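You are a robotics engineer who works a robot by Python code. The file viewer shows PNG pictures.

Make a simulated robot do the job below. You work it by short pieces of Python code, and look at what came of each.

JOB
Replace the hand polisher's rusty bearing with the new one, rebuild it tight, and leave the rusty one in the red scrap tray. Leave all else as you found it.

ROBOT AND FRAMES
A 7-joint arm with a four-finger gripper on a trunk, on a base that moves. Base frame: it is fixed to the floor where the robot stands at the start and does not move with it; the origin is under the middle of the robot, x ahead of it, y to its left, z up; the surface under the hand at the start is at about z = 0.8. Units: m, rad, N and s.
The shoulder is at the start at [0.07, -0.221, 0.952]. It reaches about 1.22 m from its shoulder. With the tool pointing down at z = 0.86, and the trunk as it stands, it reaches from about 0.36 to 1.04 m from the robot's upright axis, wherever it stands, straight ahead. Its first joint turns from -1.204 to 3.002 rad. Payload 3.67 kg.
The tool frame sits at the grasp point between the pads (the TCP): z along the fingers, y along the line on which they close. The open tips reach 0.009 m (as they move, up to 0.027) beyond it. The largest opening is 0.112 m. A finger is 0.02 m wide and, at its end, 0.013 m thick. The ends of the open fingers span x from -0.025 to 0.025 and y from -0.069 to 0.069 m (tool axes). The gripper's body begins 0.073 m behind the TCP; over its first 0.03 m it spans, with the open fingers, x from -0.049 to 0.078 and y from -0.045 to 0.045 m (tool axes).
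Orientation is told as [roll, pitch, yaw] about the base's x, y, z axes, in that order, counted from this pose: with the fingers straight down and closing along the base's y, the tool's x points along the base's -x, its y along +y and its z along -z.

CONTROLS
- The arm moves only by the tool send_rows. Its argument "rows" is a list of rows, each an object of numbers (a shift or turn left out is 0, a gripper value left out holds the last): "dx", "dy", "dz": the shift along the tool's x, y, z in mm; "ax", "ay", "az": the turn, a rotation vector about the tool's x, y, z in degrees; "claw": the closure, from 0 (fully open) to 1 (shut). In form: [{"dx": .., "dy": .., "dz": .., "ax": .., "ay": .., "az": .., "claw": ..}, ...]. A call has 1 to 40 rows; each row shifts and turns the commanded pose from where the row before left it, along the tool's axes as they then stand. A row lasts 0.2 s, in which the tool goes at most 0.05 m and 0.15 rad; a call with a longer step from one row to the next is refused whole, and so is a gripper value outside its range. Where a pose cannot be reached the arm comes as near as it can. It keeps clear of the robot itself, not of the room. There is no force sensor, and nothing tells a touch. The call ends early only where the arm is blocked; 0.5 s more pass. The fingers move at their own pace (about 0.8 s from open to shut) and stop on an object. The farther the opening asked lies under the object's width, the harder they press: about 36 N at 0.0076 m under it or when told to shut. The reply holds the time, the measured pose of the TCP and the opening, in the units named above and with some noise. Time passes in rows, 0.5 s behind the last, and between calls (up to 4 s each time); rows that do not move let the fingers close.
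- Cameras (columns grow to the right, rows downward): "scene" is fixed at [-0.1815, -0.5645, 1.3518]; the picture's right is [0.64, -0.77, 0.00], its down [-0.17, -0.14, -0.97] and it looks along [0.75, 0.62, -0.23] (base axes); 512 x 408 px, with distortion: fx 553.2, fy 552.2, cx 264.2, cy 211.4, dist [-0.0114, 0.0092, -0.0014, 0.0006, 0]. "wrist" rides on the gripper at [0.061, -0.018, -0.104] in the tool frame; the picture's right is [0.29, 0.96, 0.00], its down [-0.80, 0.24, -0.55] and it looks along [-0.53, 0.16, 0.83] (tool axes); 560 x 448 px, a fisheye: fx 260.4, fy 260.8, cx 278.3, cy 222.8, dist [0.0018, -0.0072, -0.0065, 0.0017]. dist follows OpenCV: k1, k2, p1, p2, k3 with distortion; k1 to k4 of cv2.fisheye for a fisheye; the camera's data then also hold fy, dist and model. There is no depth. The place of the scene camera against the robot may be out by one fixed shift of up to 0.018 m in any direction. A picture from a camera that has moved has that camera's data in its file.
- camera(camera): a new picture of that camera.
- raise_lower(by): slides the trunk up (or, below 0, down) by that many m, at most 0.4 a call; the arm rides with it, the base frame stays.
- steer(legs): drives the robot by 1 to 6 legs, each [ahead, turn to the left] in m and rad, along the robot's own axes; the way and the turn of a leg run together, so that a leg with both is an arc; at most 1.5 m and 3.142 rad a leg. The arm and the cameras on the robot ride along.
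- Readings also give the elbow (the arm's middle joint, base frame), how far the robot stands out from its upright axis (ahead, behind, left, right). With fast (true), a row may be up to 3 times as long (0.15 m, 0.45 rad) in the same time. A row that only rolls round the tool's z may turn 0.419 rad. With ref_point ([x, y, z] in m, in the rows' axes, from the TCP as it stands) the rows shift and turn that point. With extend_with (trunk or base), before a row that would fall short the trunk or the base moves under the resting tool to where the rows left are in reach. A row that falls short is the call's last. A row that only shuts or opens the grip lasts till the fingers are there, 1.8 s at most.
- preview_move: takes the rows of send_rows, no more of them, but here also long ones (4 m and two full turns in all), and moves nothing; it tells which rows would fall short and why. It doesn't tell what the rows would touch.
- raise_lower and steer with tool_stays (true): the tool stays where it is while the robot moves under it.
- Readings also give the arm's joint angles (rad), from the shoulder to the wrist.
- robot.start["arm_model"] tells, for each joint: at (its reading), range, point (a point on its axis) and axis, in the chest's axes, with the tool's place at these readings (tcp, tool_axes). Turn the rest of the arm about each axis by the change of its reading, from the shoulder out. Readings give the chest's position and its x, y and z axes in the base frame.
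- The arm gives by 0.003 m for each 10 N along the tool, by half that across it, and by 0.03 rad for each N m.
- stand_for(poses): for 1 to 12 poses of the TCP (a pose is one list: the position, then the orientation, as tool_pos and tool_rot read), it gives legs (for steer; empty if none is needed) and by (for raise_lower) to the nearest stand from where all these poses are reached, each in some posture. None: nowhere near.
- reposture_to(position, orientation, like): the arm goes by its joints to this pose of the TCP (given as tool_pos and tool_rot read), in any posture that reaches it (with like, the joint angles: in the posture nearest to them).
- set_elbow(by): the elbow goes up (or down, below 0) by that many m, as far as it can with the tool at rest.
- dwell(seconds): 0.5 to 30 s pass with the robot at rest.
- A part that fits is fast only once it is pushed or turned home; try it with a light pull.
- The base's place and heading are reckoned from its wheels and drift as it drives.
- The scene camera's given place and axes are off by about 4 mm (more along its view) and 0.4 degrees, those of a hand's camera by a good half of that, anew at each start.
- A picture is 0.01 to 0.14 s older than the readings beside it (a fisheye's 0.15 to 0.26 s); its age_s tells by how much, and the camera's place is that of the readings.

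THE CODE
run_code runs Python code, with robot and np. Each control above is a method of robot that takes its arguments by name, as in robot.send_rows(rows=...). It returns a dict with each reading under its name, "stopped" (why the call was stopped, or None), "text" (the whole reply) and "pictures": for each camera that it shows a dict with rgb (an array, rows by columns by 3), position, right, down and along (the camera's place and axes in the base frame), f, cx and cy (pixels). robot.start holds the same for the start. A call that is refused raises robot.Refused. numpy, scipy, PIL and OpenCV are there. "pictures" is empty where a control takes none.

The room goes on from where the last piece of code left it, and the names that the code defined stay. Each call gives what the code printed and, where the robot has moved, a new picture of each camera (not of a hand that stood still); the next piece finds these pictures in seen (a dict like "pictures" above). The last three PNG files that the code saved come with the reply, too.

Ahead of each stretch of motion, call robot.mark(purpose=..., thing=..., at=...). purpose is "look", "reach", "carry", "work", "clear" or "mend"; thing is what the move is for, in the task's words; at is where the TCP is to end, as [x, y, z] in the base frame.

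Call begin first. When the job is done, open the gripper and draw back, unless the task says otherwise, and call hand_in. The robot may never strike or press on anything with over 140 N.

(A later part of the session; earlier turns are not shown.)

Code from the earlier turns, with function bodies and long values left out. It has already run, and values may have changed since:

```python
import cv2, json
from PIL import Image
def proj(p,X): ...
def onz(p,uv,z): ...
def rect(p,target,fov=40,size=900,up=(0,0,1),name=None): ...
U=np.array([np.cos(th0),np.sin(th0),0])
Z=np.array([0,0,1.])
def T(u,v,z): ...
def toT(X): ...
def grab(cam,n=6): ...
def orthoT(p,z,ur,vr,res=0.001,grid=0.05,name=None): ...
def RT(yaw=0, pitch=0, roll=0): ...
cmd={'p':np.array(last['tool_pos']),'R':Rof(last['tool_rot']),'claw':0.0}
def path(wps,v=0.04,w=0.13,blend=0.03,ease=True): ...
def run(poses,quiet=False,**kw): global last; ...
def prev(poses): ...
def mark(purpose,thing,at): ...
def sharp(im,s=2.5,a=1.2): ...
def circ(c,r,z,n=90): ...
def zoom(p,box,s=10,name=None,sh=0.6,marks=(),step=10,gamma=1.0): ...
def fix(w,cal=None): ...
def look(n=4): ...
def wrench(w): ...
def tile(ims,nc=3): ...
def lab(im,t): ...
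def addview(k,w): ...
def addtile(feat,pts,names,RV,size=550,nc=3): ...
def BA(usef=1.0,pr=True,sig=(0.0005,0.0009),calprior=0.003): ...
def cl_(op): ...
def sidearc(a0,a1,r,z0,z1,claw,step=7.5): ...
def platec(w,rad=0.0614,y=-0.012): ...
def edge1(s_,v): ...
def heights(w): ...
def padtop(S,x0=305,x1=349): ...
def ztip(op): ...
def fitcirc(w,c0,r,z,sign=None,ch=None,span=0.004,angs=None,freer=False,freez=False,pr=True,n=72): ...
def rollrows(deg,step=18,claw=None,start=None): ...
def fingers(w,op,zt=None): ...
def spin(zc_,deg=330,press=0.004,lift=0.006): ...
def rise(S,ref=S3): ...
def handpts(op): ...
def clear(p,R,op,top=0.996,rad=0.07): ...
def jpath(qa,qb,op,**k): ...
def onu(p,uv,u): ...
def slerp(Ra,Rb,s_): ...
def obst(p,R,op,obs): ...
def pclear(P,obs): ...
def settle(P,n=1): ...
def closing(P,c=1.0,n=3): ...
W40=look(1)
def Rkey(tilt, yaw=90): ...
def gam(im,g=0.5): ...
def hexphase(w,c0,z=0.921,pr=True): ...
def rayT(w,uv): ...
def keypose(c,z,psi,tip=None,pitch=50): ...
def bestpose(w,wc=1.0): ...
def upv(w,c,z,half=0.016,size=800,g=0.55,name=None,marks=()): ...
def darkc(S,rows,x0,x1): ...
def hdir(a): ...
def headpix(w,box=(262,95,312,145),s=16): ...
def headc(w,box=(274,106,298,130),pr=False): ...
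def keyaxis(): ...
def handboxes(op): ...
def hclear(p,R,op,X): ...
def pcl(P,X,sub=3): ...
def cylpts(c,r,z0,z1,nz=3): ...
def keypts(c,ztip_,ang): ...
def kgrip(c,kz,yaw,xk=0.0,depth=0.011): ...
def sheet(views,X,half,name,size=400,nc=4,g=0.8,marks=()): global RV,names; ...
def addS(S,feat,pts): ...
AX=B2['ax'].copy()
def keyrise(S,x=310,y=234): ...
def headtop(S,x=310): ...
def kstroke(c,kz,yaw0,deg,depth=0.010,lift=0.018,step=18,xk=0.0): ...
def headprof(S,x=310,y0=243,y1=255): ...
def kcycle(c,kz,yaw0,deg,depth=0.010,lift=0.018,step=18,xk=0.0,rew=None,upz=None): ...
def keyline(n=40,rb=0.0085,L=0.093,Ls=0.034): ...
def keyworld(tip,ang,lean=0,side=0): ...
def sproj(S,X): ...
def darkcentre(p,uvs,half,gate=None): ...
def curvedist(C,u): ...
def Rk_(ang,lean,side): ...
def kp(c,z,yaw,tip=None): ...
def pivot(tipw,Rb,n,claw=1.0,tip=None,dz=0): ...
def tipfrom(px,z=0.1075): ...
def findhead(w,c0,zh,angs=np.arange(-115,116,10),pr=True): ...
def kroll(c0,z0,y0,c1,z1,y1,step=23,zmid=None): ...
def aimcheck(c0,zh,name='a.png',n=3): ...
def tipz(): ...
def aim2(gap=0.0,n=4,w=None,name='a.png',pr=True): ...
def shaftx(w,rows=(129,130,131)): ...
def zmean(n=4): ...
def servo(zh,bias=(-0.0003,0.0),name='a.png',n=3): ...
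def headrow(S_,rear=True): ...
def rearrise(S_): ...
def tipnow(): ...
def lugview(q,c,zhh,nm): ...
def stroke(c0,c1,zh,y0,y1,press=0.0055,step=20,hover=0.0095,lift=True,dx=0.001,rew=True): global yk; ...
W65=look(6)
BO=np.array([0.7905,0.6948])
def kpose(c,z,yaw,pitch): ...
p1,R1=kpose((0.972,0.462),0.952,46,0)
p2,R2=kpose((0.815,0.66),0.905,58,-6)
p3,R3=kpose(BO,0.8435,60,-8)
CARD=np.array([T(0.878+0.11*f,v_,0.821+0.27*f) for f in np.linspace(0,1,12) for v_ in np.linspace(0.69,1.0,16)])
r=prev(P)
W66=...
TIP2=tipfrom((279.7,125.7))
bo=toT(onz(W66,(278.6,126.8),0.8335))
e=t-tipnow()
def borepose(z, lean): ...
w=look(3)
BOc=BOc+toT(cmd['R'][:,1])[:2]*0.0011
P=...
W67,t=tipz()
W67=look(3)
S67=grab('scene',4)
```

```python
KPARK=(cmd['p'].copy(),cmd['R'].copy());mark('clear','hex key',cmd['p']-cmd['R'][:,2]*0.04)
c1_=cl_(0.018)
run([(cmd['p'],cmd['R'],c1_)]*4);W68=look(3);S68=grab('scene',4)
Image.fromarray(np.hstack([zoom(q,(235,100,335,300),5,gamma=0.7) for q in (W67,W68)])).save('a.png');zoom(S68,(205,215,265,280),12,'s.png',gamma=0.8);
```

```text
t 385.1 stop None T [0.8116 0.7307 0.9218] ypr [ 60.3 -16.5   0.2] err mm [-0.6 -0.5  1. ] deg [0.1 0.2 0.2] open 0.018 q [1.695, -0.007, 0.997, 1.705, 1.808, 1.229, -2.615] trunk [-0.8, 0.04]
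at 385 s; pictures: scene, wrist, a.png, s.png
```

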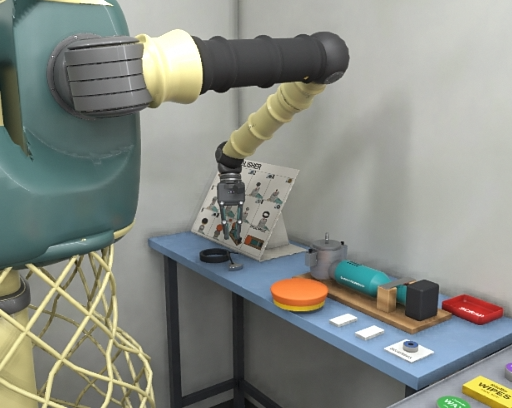

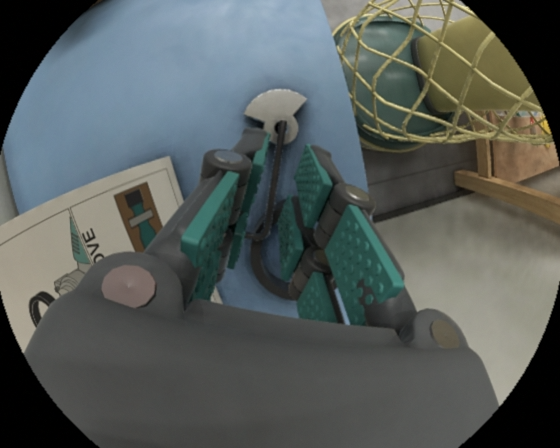

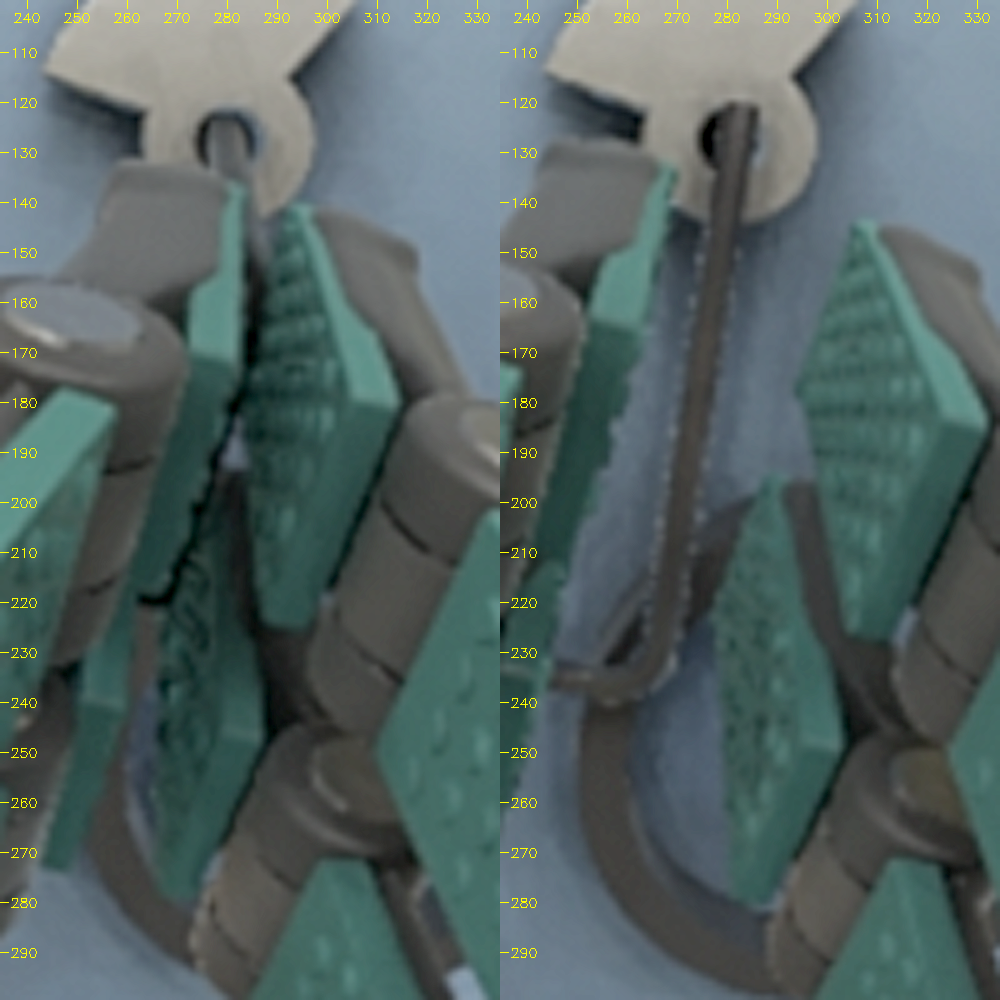

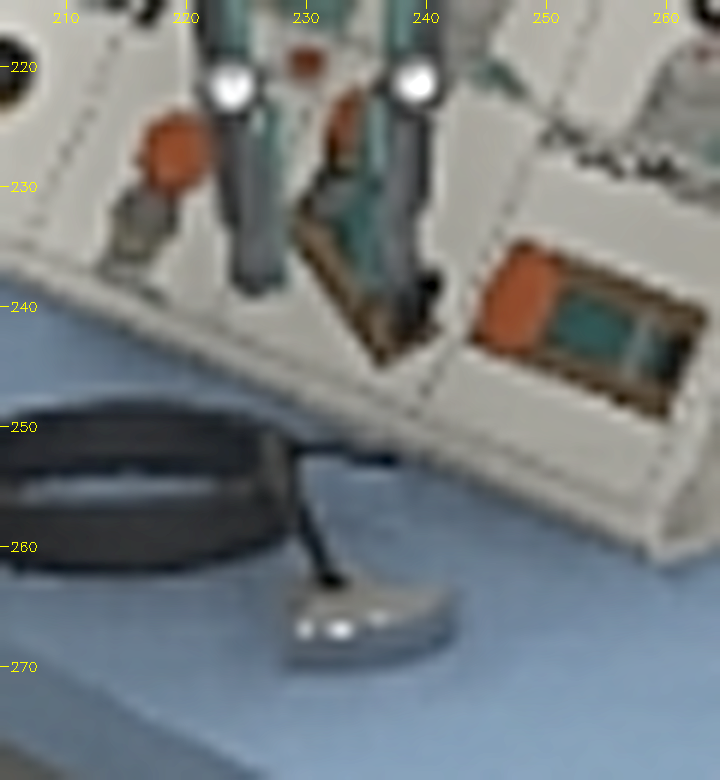

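```python
W69=look(4);S69=grab('scene',6)
zoom(W69,(215,85,345,310),4,'a.png',gamma=0.7);zoom(S69,(195,225,265,280),14,'s.png',gamma=0.7);
print(np.abs(W69['rgb'].astype(float)-W68['rgb']).mean(2)[100:300,235:335].max())
```

```text
4.666666666666667
at 385 s; pictures: a.png, s.png
```

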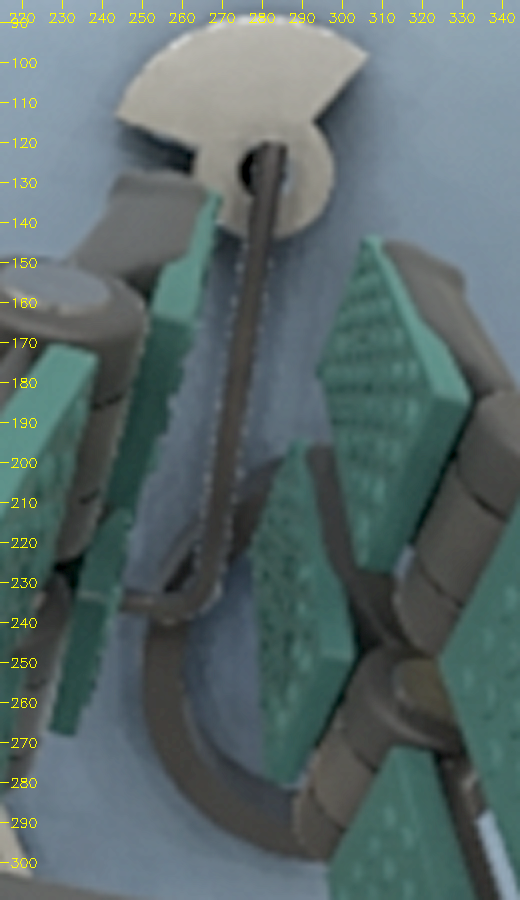

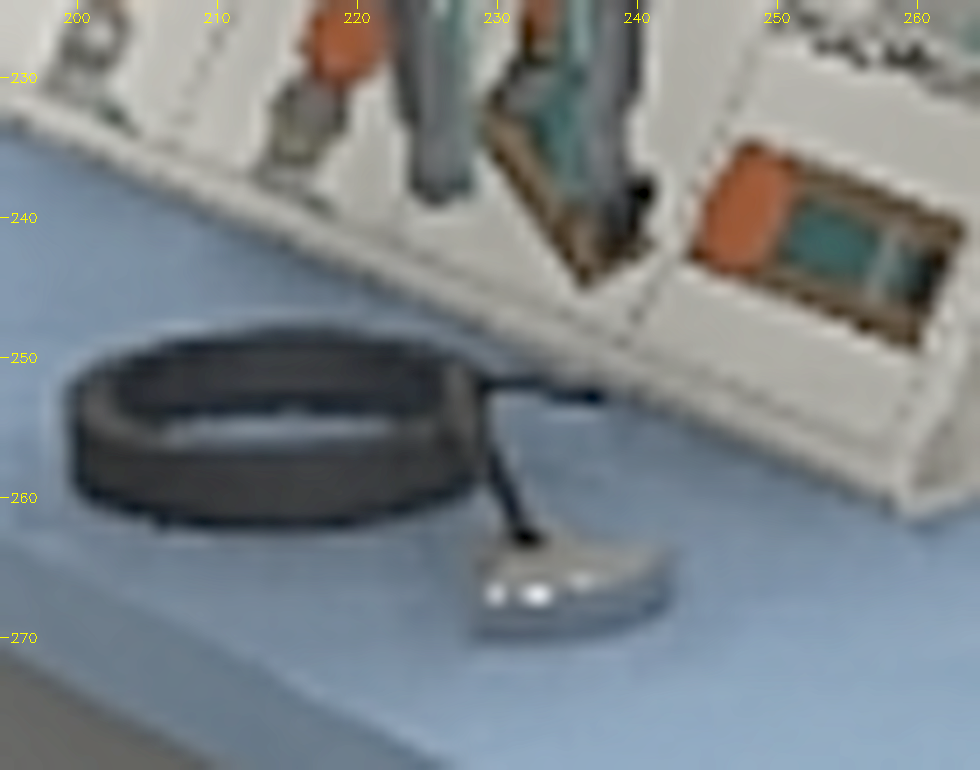

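```python
ims=[]
for nm in ('W45','W50','W30','W43'):
    q=fix(globals()[nm]);X=T(*AX,0.895)
    d=np.linalg.norm(X-q['position']);r_=rect(q,X,np.degrees(2*np.arctan(0.09/d)),600,up=Z)
    im=gam(sharp(r_['rgb'],4,0.7),0.8)
    for z in (0.833,0.87,0.88,0.892,0.905,0.915,0.922,0.928):
        for u in proj(r_,circ(AX,0.0425,z,36)[12:28]): cv2.circle(im,(int(u[0]),int(u[1])),1,(255,0,255),-1)
    ims.append(lab(im,nm))
Image.fromarray(tile(ims,2)).save('a.png')
zoom(S69,(295,222,385,292),12,'s.png',gamma=0.8);
orthoT(W65,0.905,(0.84,1.02),(0.32,0.52),res=0.00025,grid=0.02,name='b.png');
```

```text
at 385 s; pictures: a.png, s.png, b.png
```

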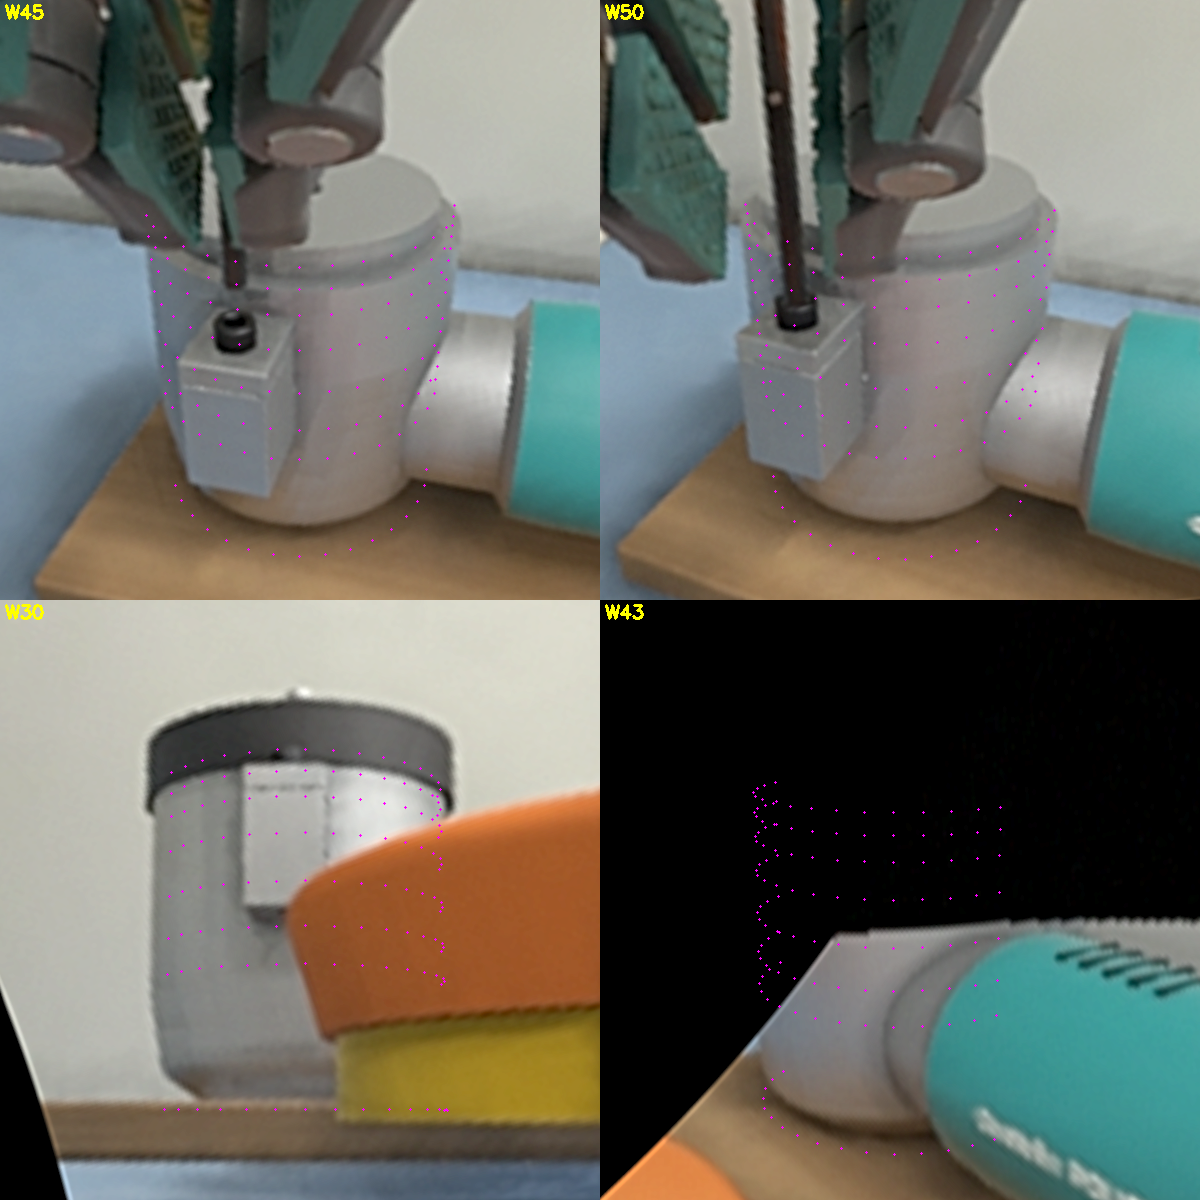

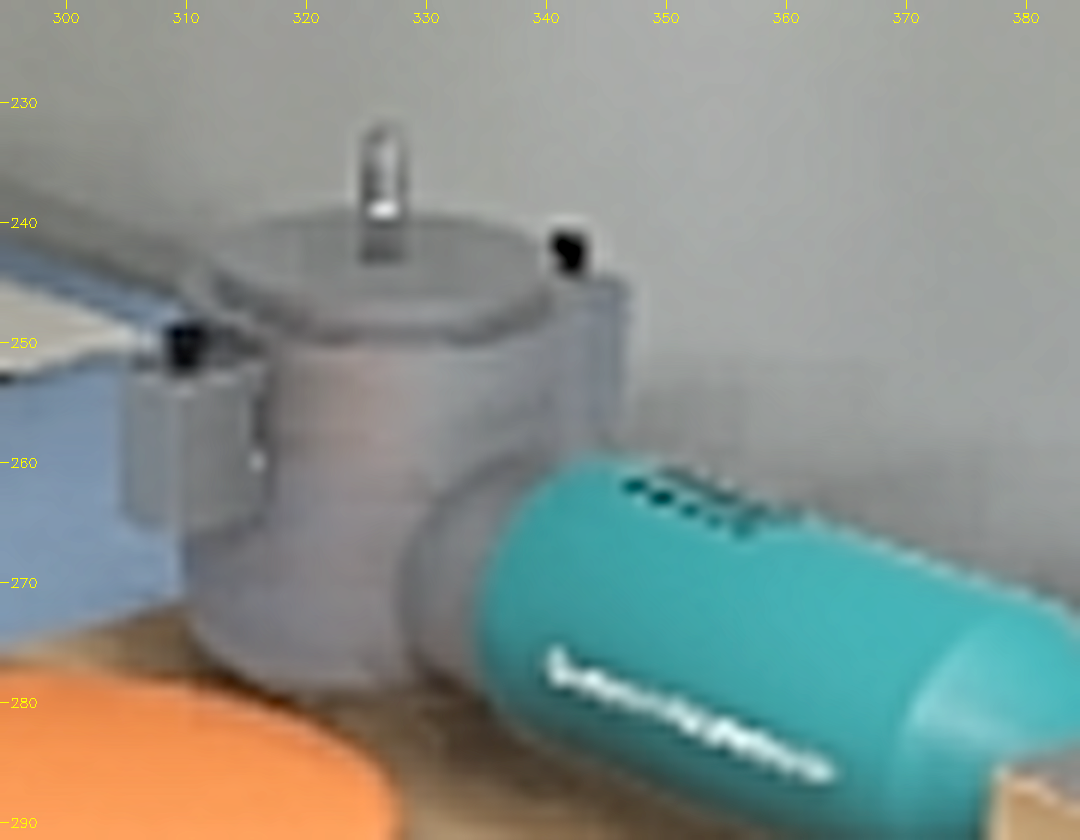

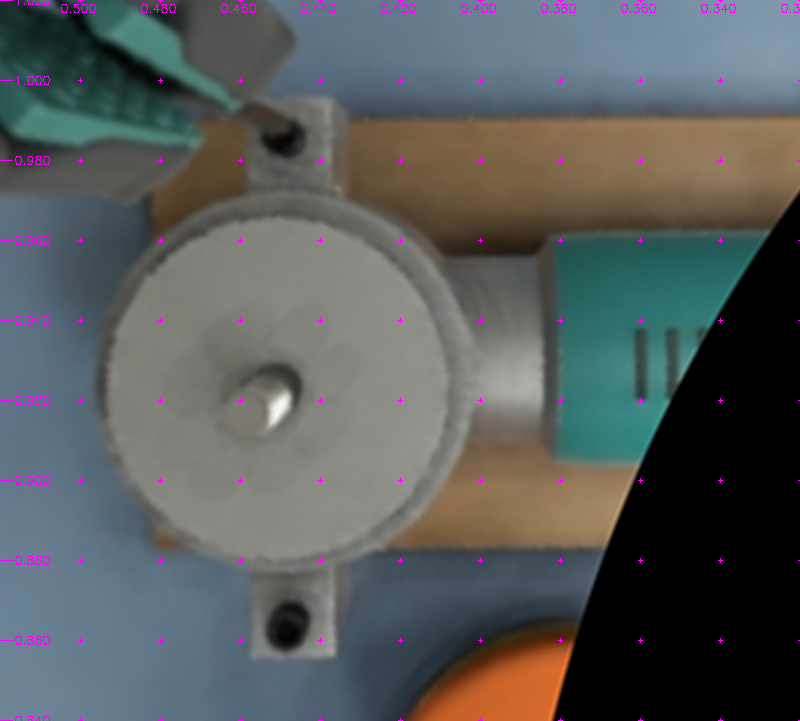

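```python
co=cl_(0.108)
P=path([(T(0.82,0.715,0.965),RT(50,-11),cl_(0.03),0.03),(T(0.915,0.475,1.0),RT(3),co),(T(*AX,0.965),RT(0),co,0.025)],v=0.05,blend=0.025)
print(pcl(P,CARD));r=prev(P)
if 'every row' in r['text']:
    mark('reach','gear cover',T(*AX,0.930))
    run(settle(P,2))
    W70=look(4);w=bestpose(W70)
    b=fitcirc(w,AX,0.038,0.928,span=0.003,freer=True);b2=fitcirc(w,AX,0.0425,0.922,span=0.003,freer=True)
    orthoT(w,0.922,(0.84,1.02),(0.36,0.53),res=0.00025,grid=0.02,name='b.png');
```

```text
[54, 58, 53, 51, 67, 75, 85, 103, 127, 148, 161]
every row is in reach
t 387.8 stop None T [0.9264 0.4436 0.9664] ypr [ 0.  -0.1  0.1] err mm [-0.3 -2.   1.4] deg [0.1 0.1 0. ] open 0.1079 q [1.888, 0.572, 0.817, 1.927, 1.648, 0.946, -1.915] trunk [-0.8, 0.04]
centre [0.9273 0.4469] r 0.0387 z 0.928 mad 0.1 67
centre [0.9258 0.4465] r 0.0435 z 0.922 mad 0.69 68
at 388 s; pictures: scene, wrist, b.png
```

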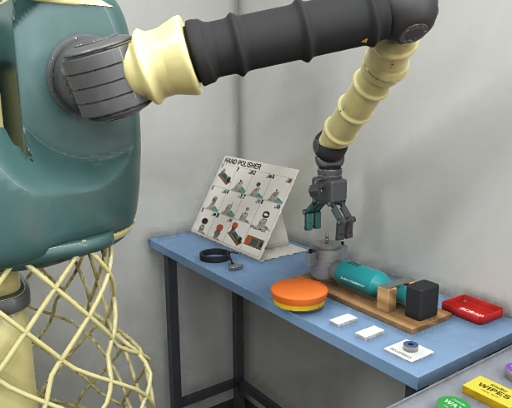

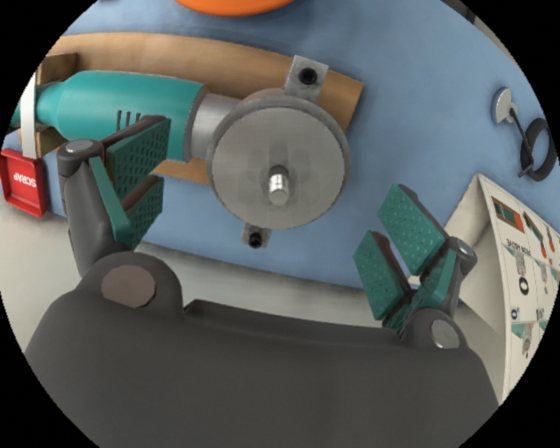

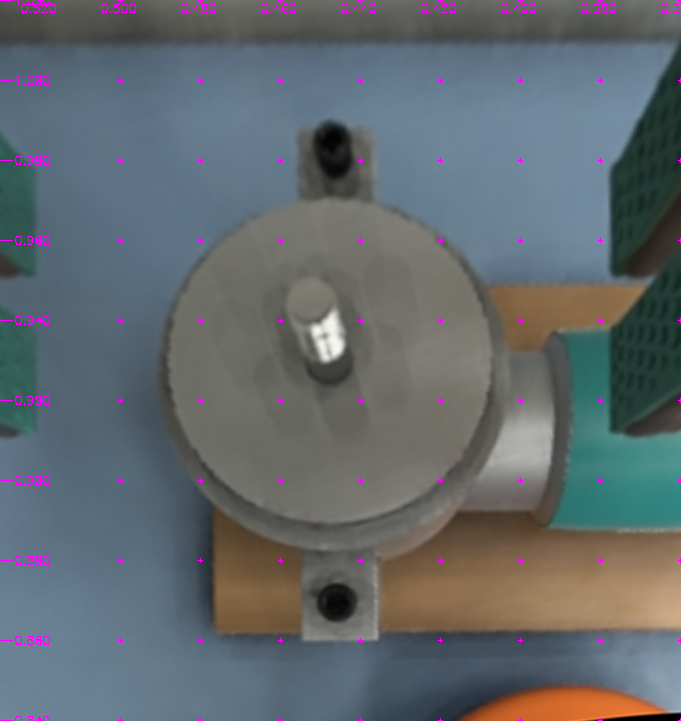

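```python
GC=np.array([0.9268,0.4466])
P=closing(path([(T(*GC,0.930),RT(0),cl_(0.102))],v=0.02),n=3)
run(P);W71=look(3);wrench(W71)
mark('work','gear cover',T(*GC,0.94))
run(settle(path([(T(*GC,0.940),RT(0))],v=0.004),1));W72=look(3);wrench(W72);S72=grab('scene',4)
Image.fromarray(np.hstack([zoom(q,(190,30,380,300),3,gamma=0.8) for q in (W71,W72)])).save('a.png');zoom(S72,(295,215,365,285),12,'s.png',gamma=0.8);
```

```text
t 389.9 stop None T [0.9258 0.4487 0.9298] ypr [ 0.1 -0.2  0.1] err mm [-1.   2.1 -0.2] deg [0.1 0.2 0.1] open 0.0862 q [1.838, 0.548, 0.799, 1.899, 1.609, 0.909, -1.894] trunk [-0.8, 0.04]
tool-axes defl mm [-0.56  0.56 -0.13] [1.04 2.06 0.2 ] deg [ 0.15  0.12 -0.28] [-0.11  0.17 -0.15]
t 391.1 stop None T [0.9268 0.4474 0.9427] ypr [ 0.  -0.2  0.1] err mm [0.  0.8 2.7] deg [0.1 0.2 0. ] open 0.0862 q [1.855, 0.555, 0.805, 1.908, 1.623, 0.92, -1.902] trunk [-0.8, 0.04]
tool-axes defl mm [-1.    0.22 -2.99] [-0.01  0.78 -2.7 ] deg [ 0.17  0.15 -0.27] [-0.11  0.17 -0.03]
at 391 s; pictures: scene, wrist, a.png, s.png
```

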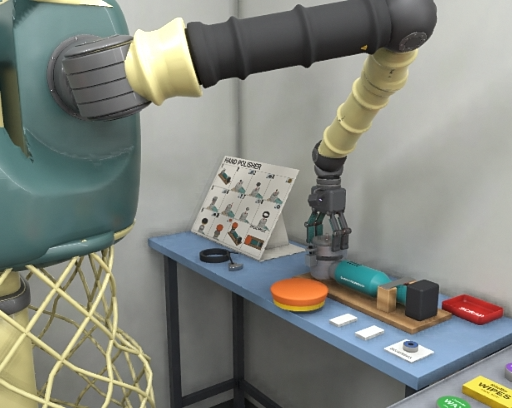

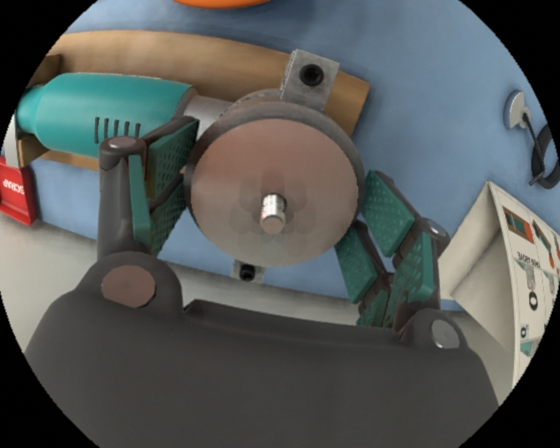

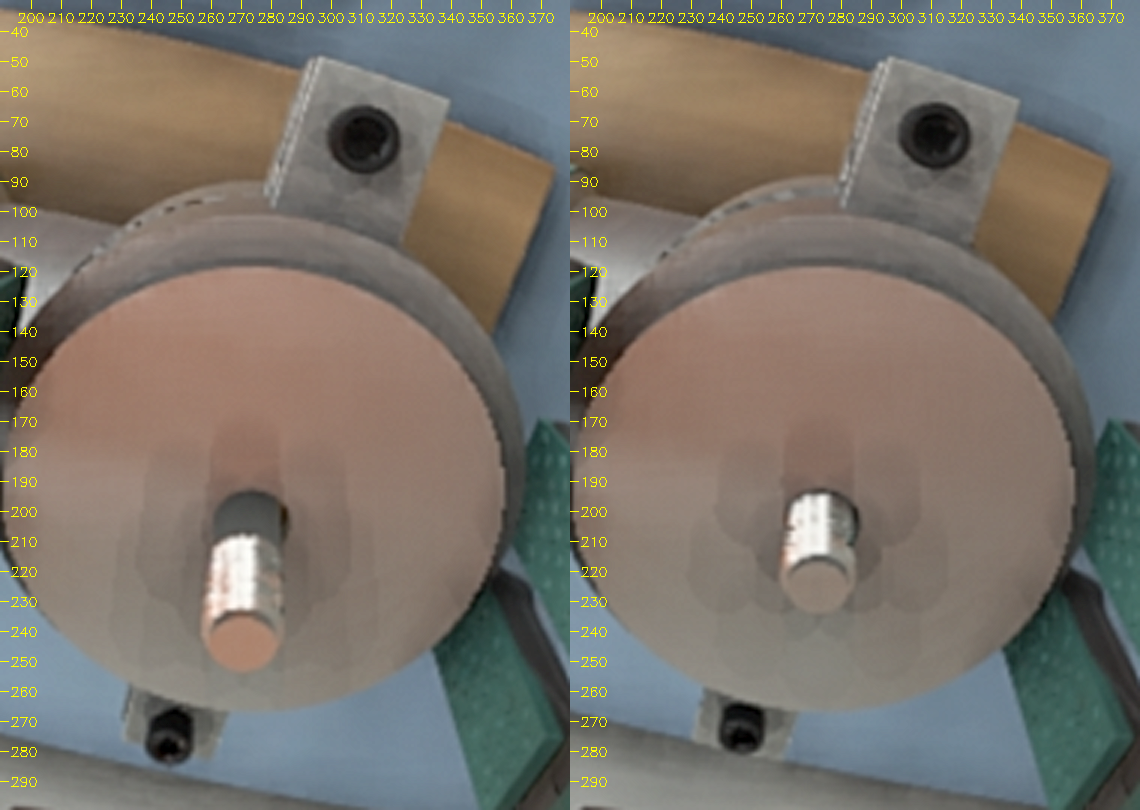

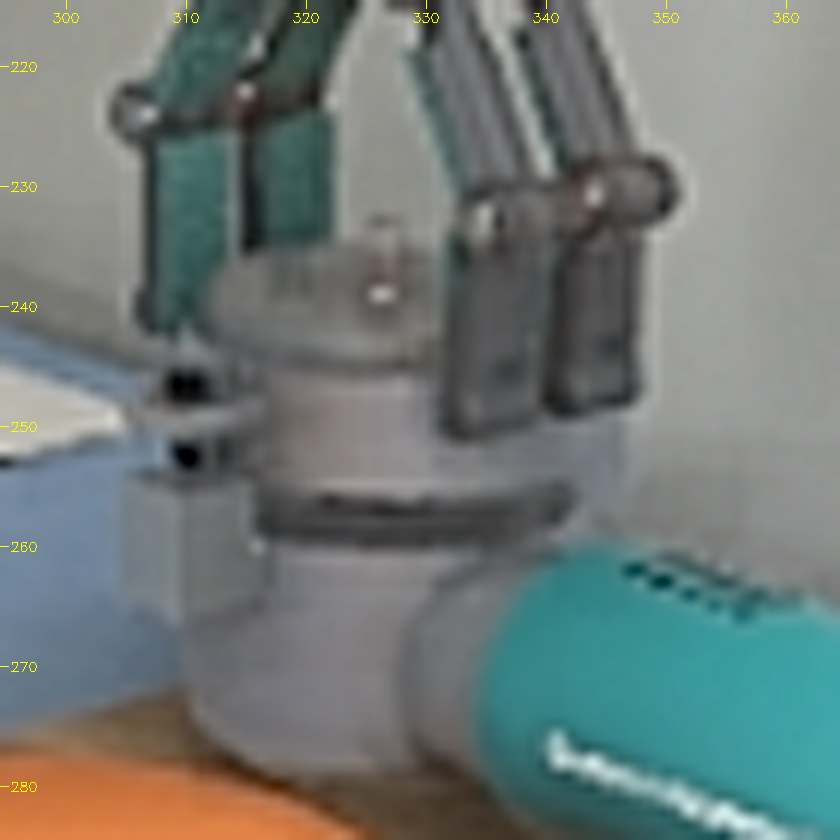

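```python
PC=np.array([0.94,0.587])
mark('carry','gear cover with its screws',T(*PC,0.859))
run(path([(T(*GC,1.008),RT(0))],v=0.016),quiet=True);S73=grab('scene',3);W73=look(2);wrench(W73)
zoom(S73,(295,195,365,275),11,'s.png',gamma=0.8);
```

```text
tool-axes defl mm [-0.73 -1.33 -3.68] [ 0.92 -1.21 -1.9 ] deg [ 0.18  0.06 -0.28] [-0.11  0.17 -0.03]
at 393 s; pictures: scene, wrist, s.png
```

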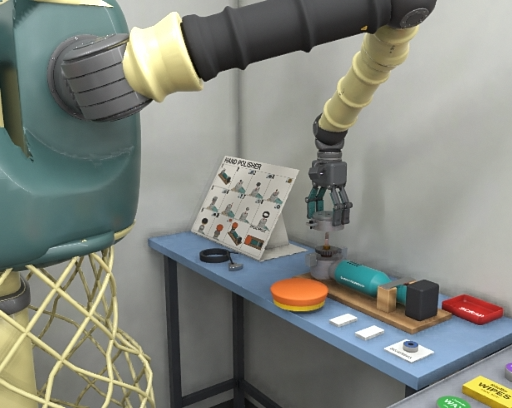

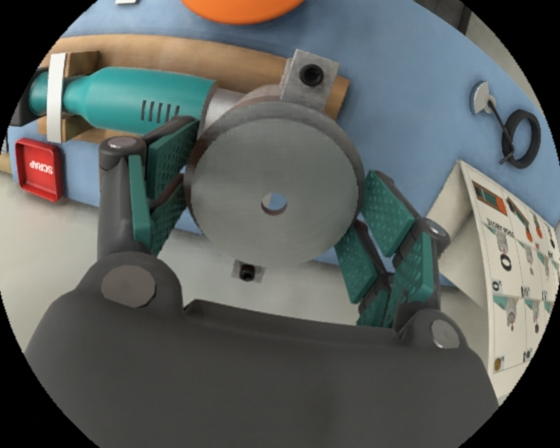

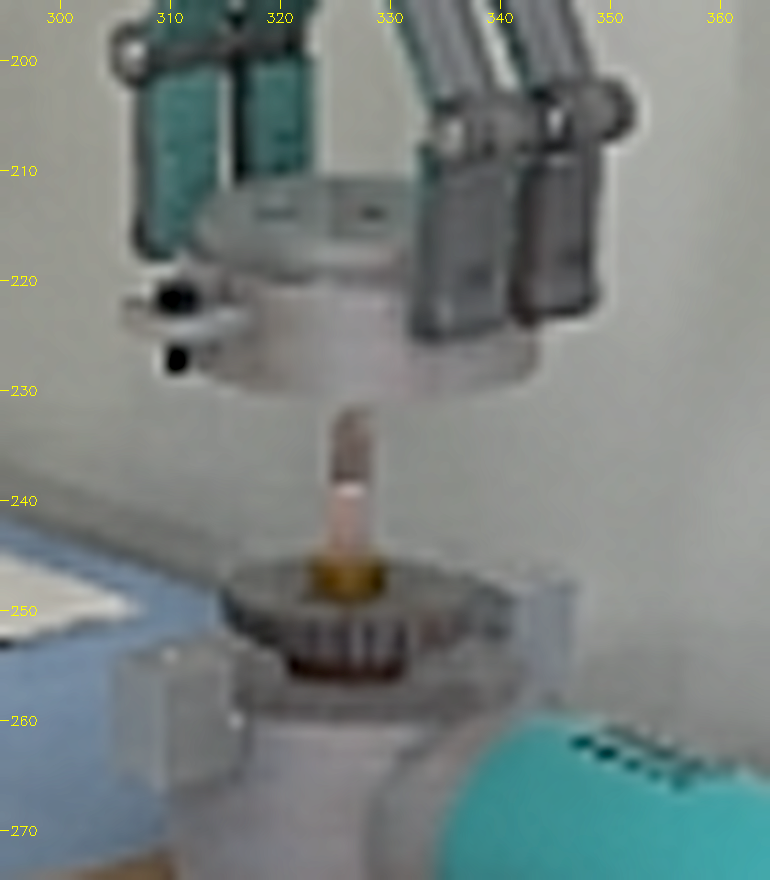

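```python
P=path([(T(0.938,0.56,1.005),RT(0)),(T(*PC,0.93),RT(0)),(T(*PC,0.868),RT(0)),(T(*PC,0.8585),RT(0),None,0.005)],v=0.04,blend=0.025)
print(pcl(P,CARD))
run(settle(P,1));W74=look(3);wrench(W74);S74=grab('scene',8)
zoom(S74,(270,222,360,292),12,'s.png',gamma=0.8);
```

```text
[179, 143, 106, 80, 66, 58, 57, 57, 57, 57]
t 395.2 stop None T [0.939  0.5874 0.8598] ypr [ 0.  -0.2  0.1] err mm [-1.   0.4  1.3] deg [0.1 0.2 0. ] open 0.0862 q [1.696, 0.272, 0.843, 1.705, 1.618, 0.871, -1.773] trunk [-0.8, 0.04]
tool-axes defl mm [-0.61  0.35 -1.88] [ 1.    0.43 -1.3 ] deg [ 0.19  0.24 -0.28] [-0.11  0.17 -0.03]
at 395 s; pictures: scene, wrist, s.png
```

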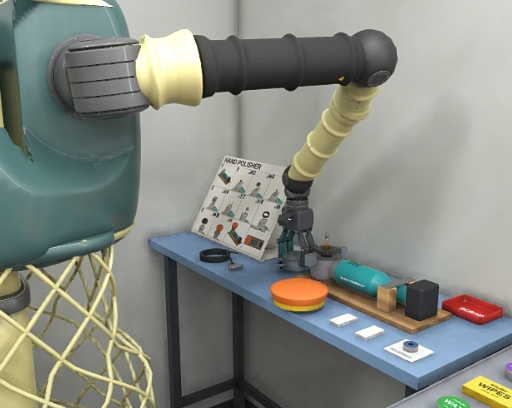

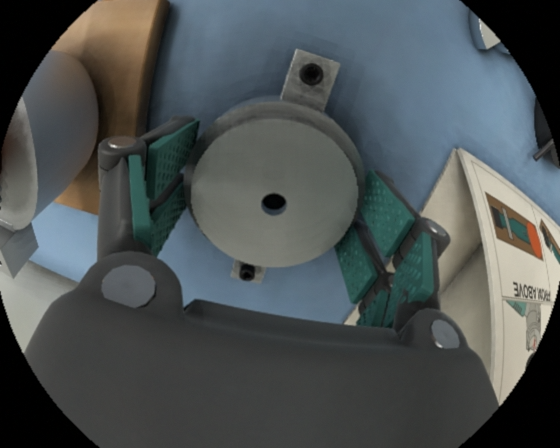

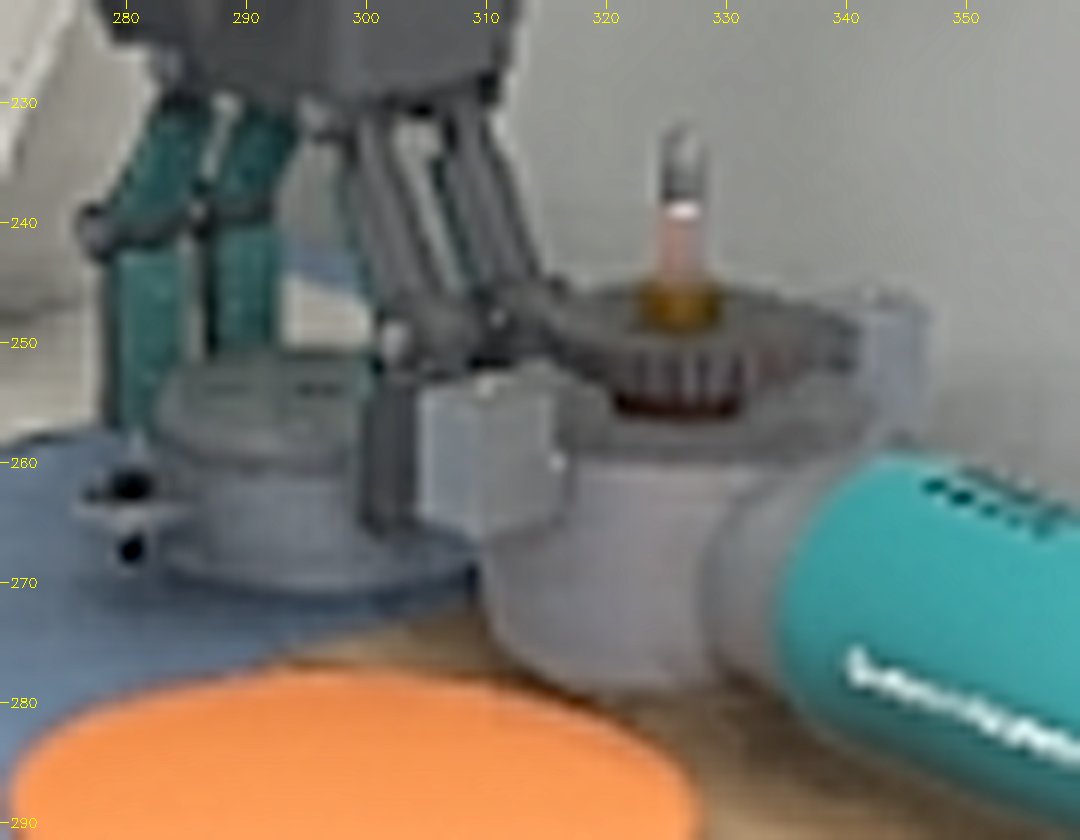

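```python
print(sproj(S74,circ(PC,0.0445,0.821,36)).max(0))
CPARK=cmd['p'].copy()
mark('clear','gear cover',T(*PC,0.93))
run([(cmd['p'],cmd['R'],cl_(0.104))]*2,quiet=True)
mark('reach','brass spacer',T(*GC,0.941))
P=path([(T(*PC,0.90),RT(0),None,0.03),(T(0.937,0.565,0.985),RT(0),cl_(0.08)),(T(0.928,0.46,1.003),RT(0),cl_(0.04)),(T(*GC,0.975),RT(0),cl_(0.036),0.02)],v=0.045,blend=0.02)
SP=np.array([T(*AX,z) for z in np.linspace(0.9,0.962,12)]);print(pcl(P,SP))
run(settle(P,2));W75=look(5);w=bestpose(W75);S75=grab('scene',6)
r_=rect(w,T(*AX,0.915),36,800,up=U);Image.fromarray(gam(sharp(r_['rgb'],4,0.7),0.8)).save('a.png')
```

```text
[311.0404 272.1126]
[65, 64, 61, 60, 39, 11, 9, 9, 15]
t 398.8 stop None T [0.9267 0.4445 0.9771] ypr [ 0.1 -0.2  0.1] err mm [-0.1 -2.1  2.1] deg [0.1 0.2 0.1] open 0.0361 q [1.904, 0.571, 0.819, 1.93, 1.67, 0.953, -1.925] trunk [-0.8, 0.04]
at 399 s; pictures: scene, wrist, a.png
```

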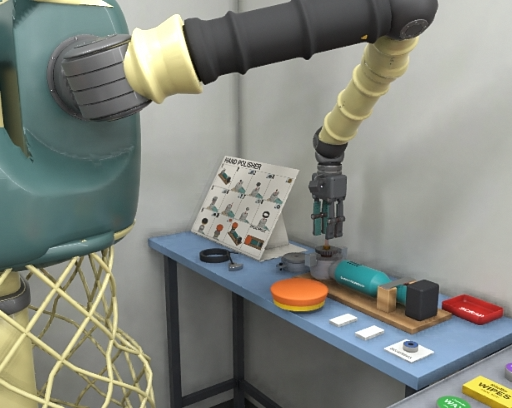

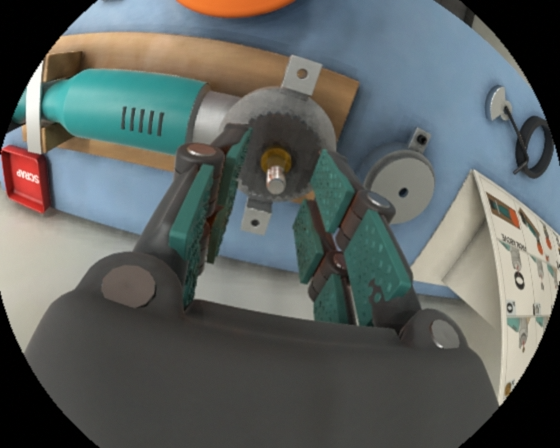

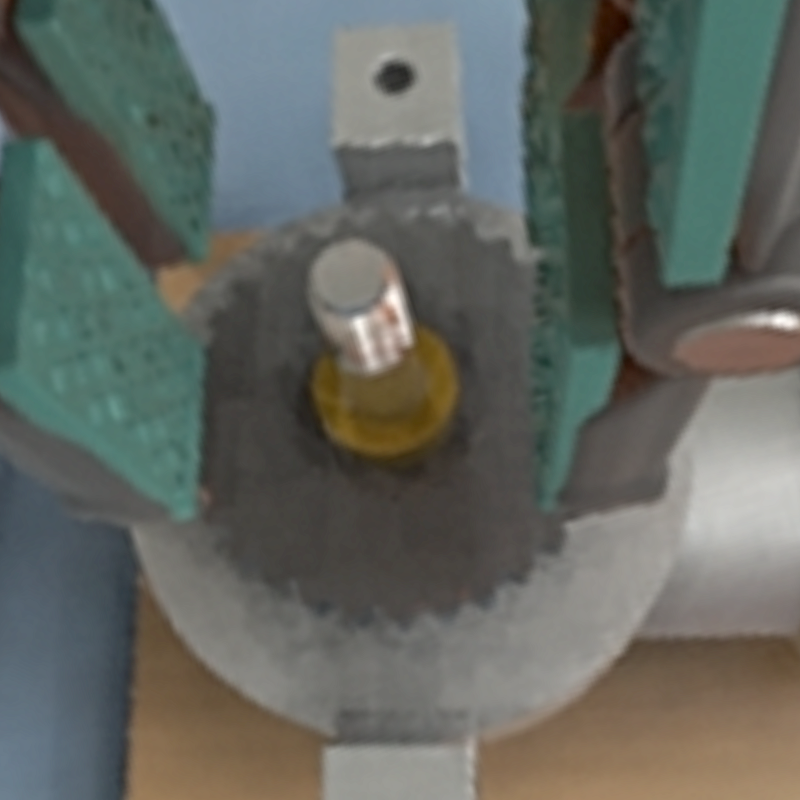

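```python
w=bestpose(W75)
a=fitcirc(w,AX,0.0048,0.959,span=0.002,freer=True)
for z in (0.920,0.922): b=fitcirc(w,AX,0.01,z,span=0.003,freer=True,ch=(1,0.5,-1.5),sign=-1,angs=np.r_[60:300:8])
for z in (0.910,0.912,0.914): g_=fitcirc(w,AX,0.032,z,span=0.005,freer=True,angs=np.r_[-30:31:3,140:221:3])
h_=fitcirc(w,AX,0.0435,0.892,span=0.003,freer=True,angs=np.r_[100:165:4,195:250:4])
mk=[]
for r,z in ((0.0435,0.892),(0.015,0.892),(0.034,0.902),(0.034,0.912),(0.01,0.912),(0.01,0.922)): mk+=list(sproj(S74,circ(AX,r,z,16)))
Image.fromarray(np.vstack([zoom(S74,(305,236,349,264),24,None,gamma=0.8),zoom(S74,(305,236,349,264),24,None,gamma=0.8,marks=mk)])).save('s.png')
print(S74['rgb'][240:262,325:328].mean(1).round().astype(int).T)
print([(z,sproj(S74,T(*AX,z)).round(2)[1]) for z in (0.892,0.902,0.912,0.922,0.959)])
```

```text
centre [0.9253 0.4466] r 0.0045 z 0.959 mad 0.07 72
centre [0.9271 0.4472] r 0.0098 z 0.92 mad 0.1 30
centre [0.9264 0.447 ] r 0.0097 z 0.922 mad 0.1 30
centre [0.9255 0.447 ] r 0.0295 z 0.91 mad 0.86 48
centre [0.926  0.4469] r 0.0302 z 0.912 mad 0.68 48
centre [0.9255 0.4465] r 0.0299 z 0.914 mad 0.72 48
centre [0.9267 0.4469] r 0.0449 z 0.892 mad 0.18 29
[[133 134 131 127 117 106  88  81  71  59  66  62  55  55  54  40  34  59  76  72  86 118]
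 [115 113 108 104  95  83  63  55  49  45  58  57  51  50  46  30  24  53  74  70  83 114]
 [110 106 101  95  83  63  35  20  19  26  48  53  51  52  47  28  21  52  74  71  84 115]]
[(0.892, np.float64(256.81)), (0.902, np.float64(253.22)), (0.912, np.float64(249.63)), (0.922, np.float64(246.03)), (0.959, np.float64(232.6))]
at 399 s; pictures: s.png
```

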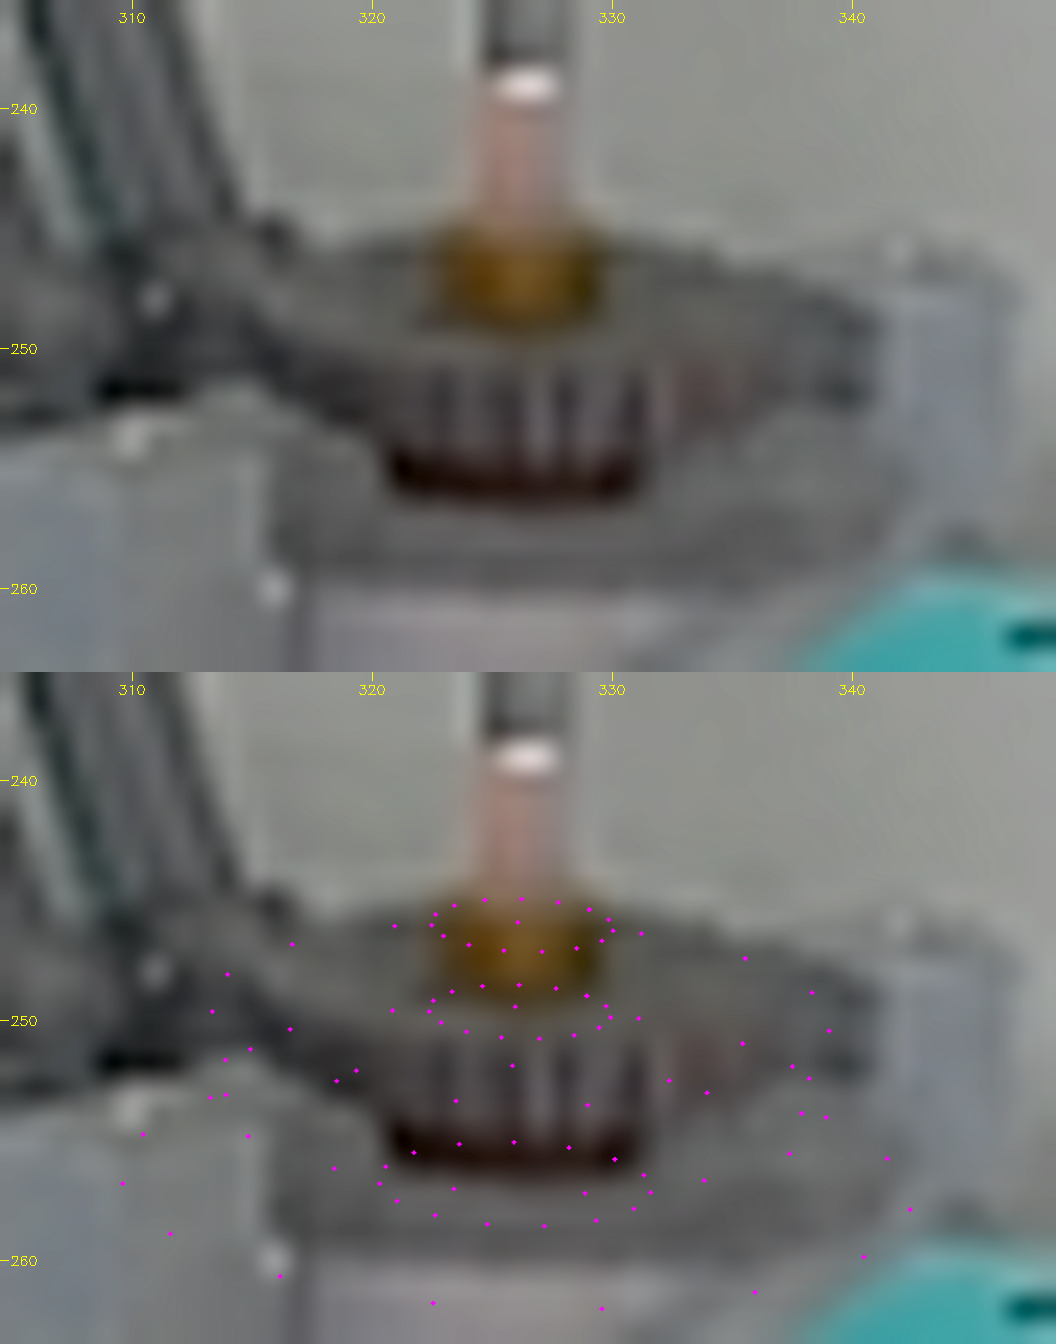

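```python
print(S75['rgb'][266:276,295:298].mean((1,2)).round(),S74['rgb'][266:276,295:298].mean((1,2)).round())
GS=np.array([0.9266,0.4468])
P=path([(T(*GS,0.949),RT(0),cl_(0.029),0.015),(T(*GS,0.9425),RT(0),None,0.004)],blend=0.002)
run(settle(P,1));W76=look(2);wrench(W76)
run(closing([(cmd['p'],cmd['R'],1.0)],n=2));W77=look(2);wrench(W77)
mark('carry','brass spacer',T(0.80,0.51,0.848))
run(settle(path([(T(*GS,0.954),RT(0))],v=0.005),1));W78=look(3);wrench(W78);S78=grab('scene',4)
Image.fromarray(np.hstack([zoom(q,(235,130,325,260),5,gamma=0.8) for q in (W76,W77,W78)])).save('a.png');zoom(S78,(305,215,350,265),16,'s.png',gamma=0.8);
```

```text
[101.  98.  92.  91.  89.  80.  74.  76.  82.  89.] [97. 95. 88. 90. 91. 64. 53. 65. 72. 83.]
t 400.1 stop None T [0.9267 0.4463 0.9444] ypr [ 0.3 -0.2  0.1] err mm [ 0.1 -0.5  1.9] deg [0.1 0.2 0.3] open 0.0288 q [1.861, 0.552, 0.801, 1.908, 1.632, 0.918, -1.908] trunk [-0.8, 0.04]
tool-axes defl mm [ 0.02 -0.86 -1.51] [-0.07 -0.48 -1.9 ] deg [ 0.14  0.33 -0.37] [-0.06  0.23 -0.26]
t 401.1 stop None T [0.9268 0.4458 0.9441] ypr [ 0.3 -0.2  0.2] err mm [ 0.2 -1.   1.6] deg [0.2 0.2 0.3] open 0.0147 q [1.859, 0.553, 0.801, 1.908, 1.632, 0.918, -1.909] trunk [-0.8, 0.04]
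tool-axes defl mm [-0.56 -1.23 -2.4 ] [-0.2  -0.97 -1.6 ] deg [ 0.04  0.36 -0.38] [-0.17  0.23 -0.26]
t 402.4 stop None T [0.9263 0.447  0.9569] ypr [ 0.1 -0.2  0.2] err mm [-0.3  0.2  2.9] deg [0.2 0.2 0.1] open 0.0147 q [1.876, 0.56, 0.806, 1.916, 1.648, 0.929, -1.916] trunk [-0.8, 0.04]
tool-axes defl mm [-0.77 -0.44 -2.36] [ 0.32  0.24 -2.9 ] deg [ 0.06  0.31 -0.35] [-0.17  0.23 -0.15]
at 402 s; pictures: scene, wrist, a.png, s.png
```

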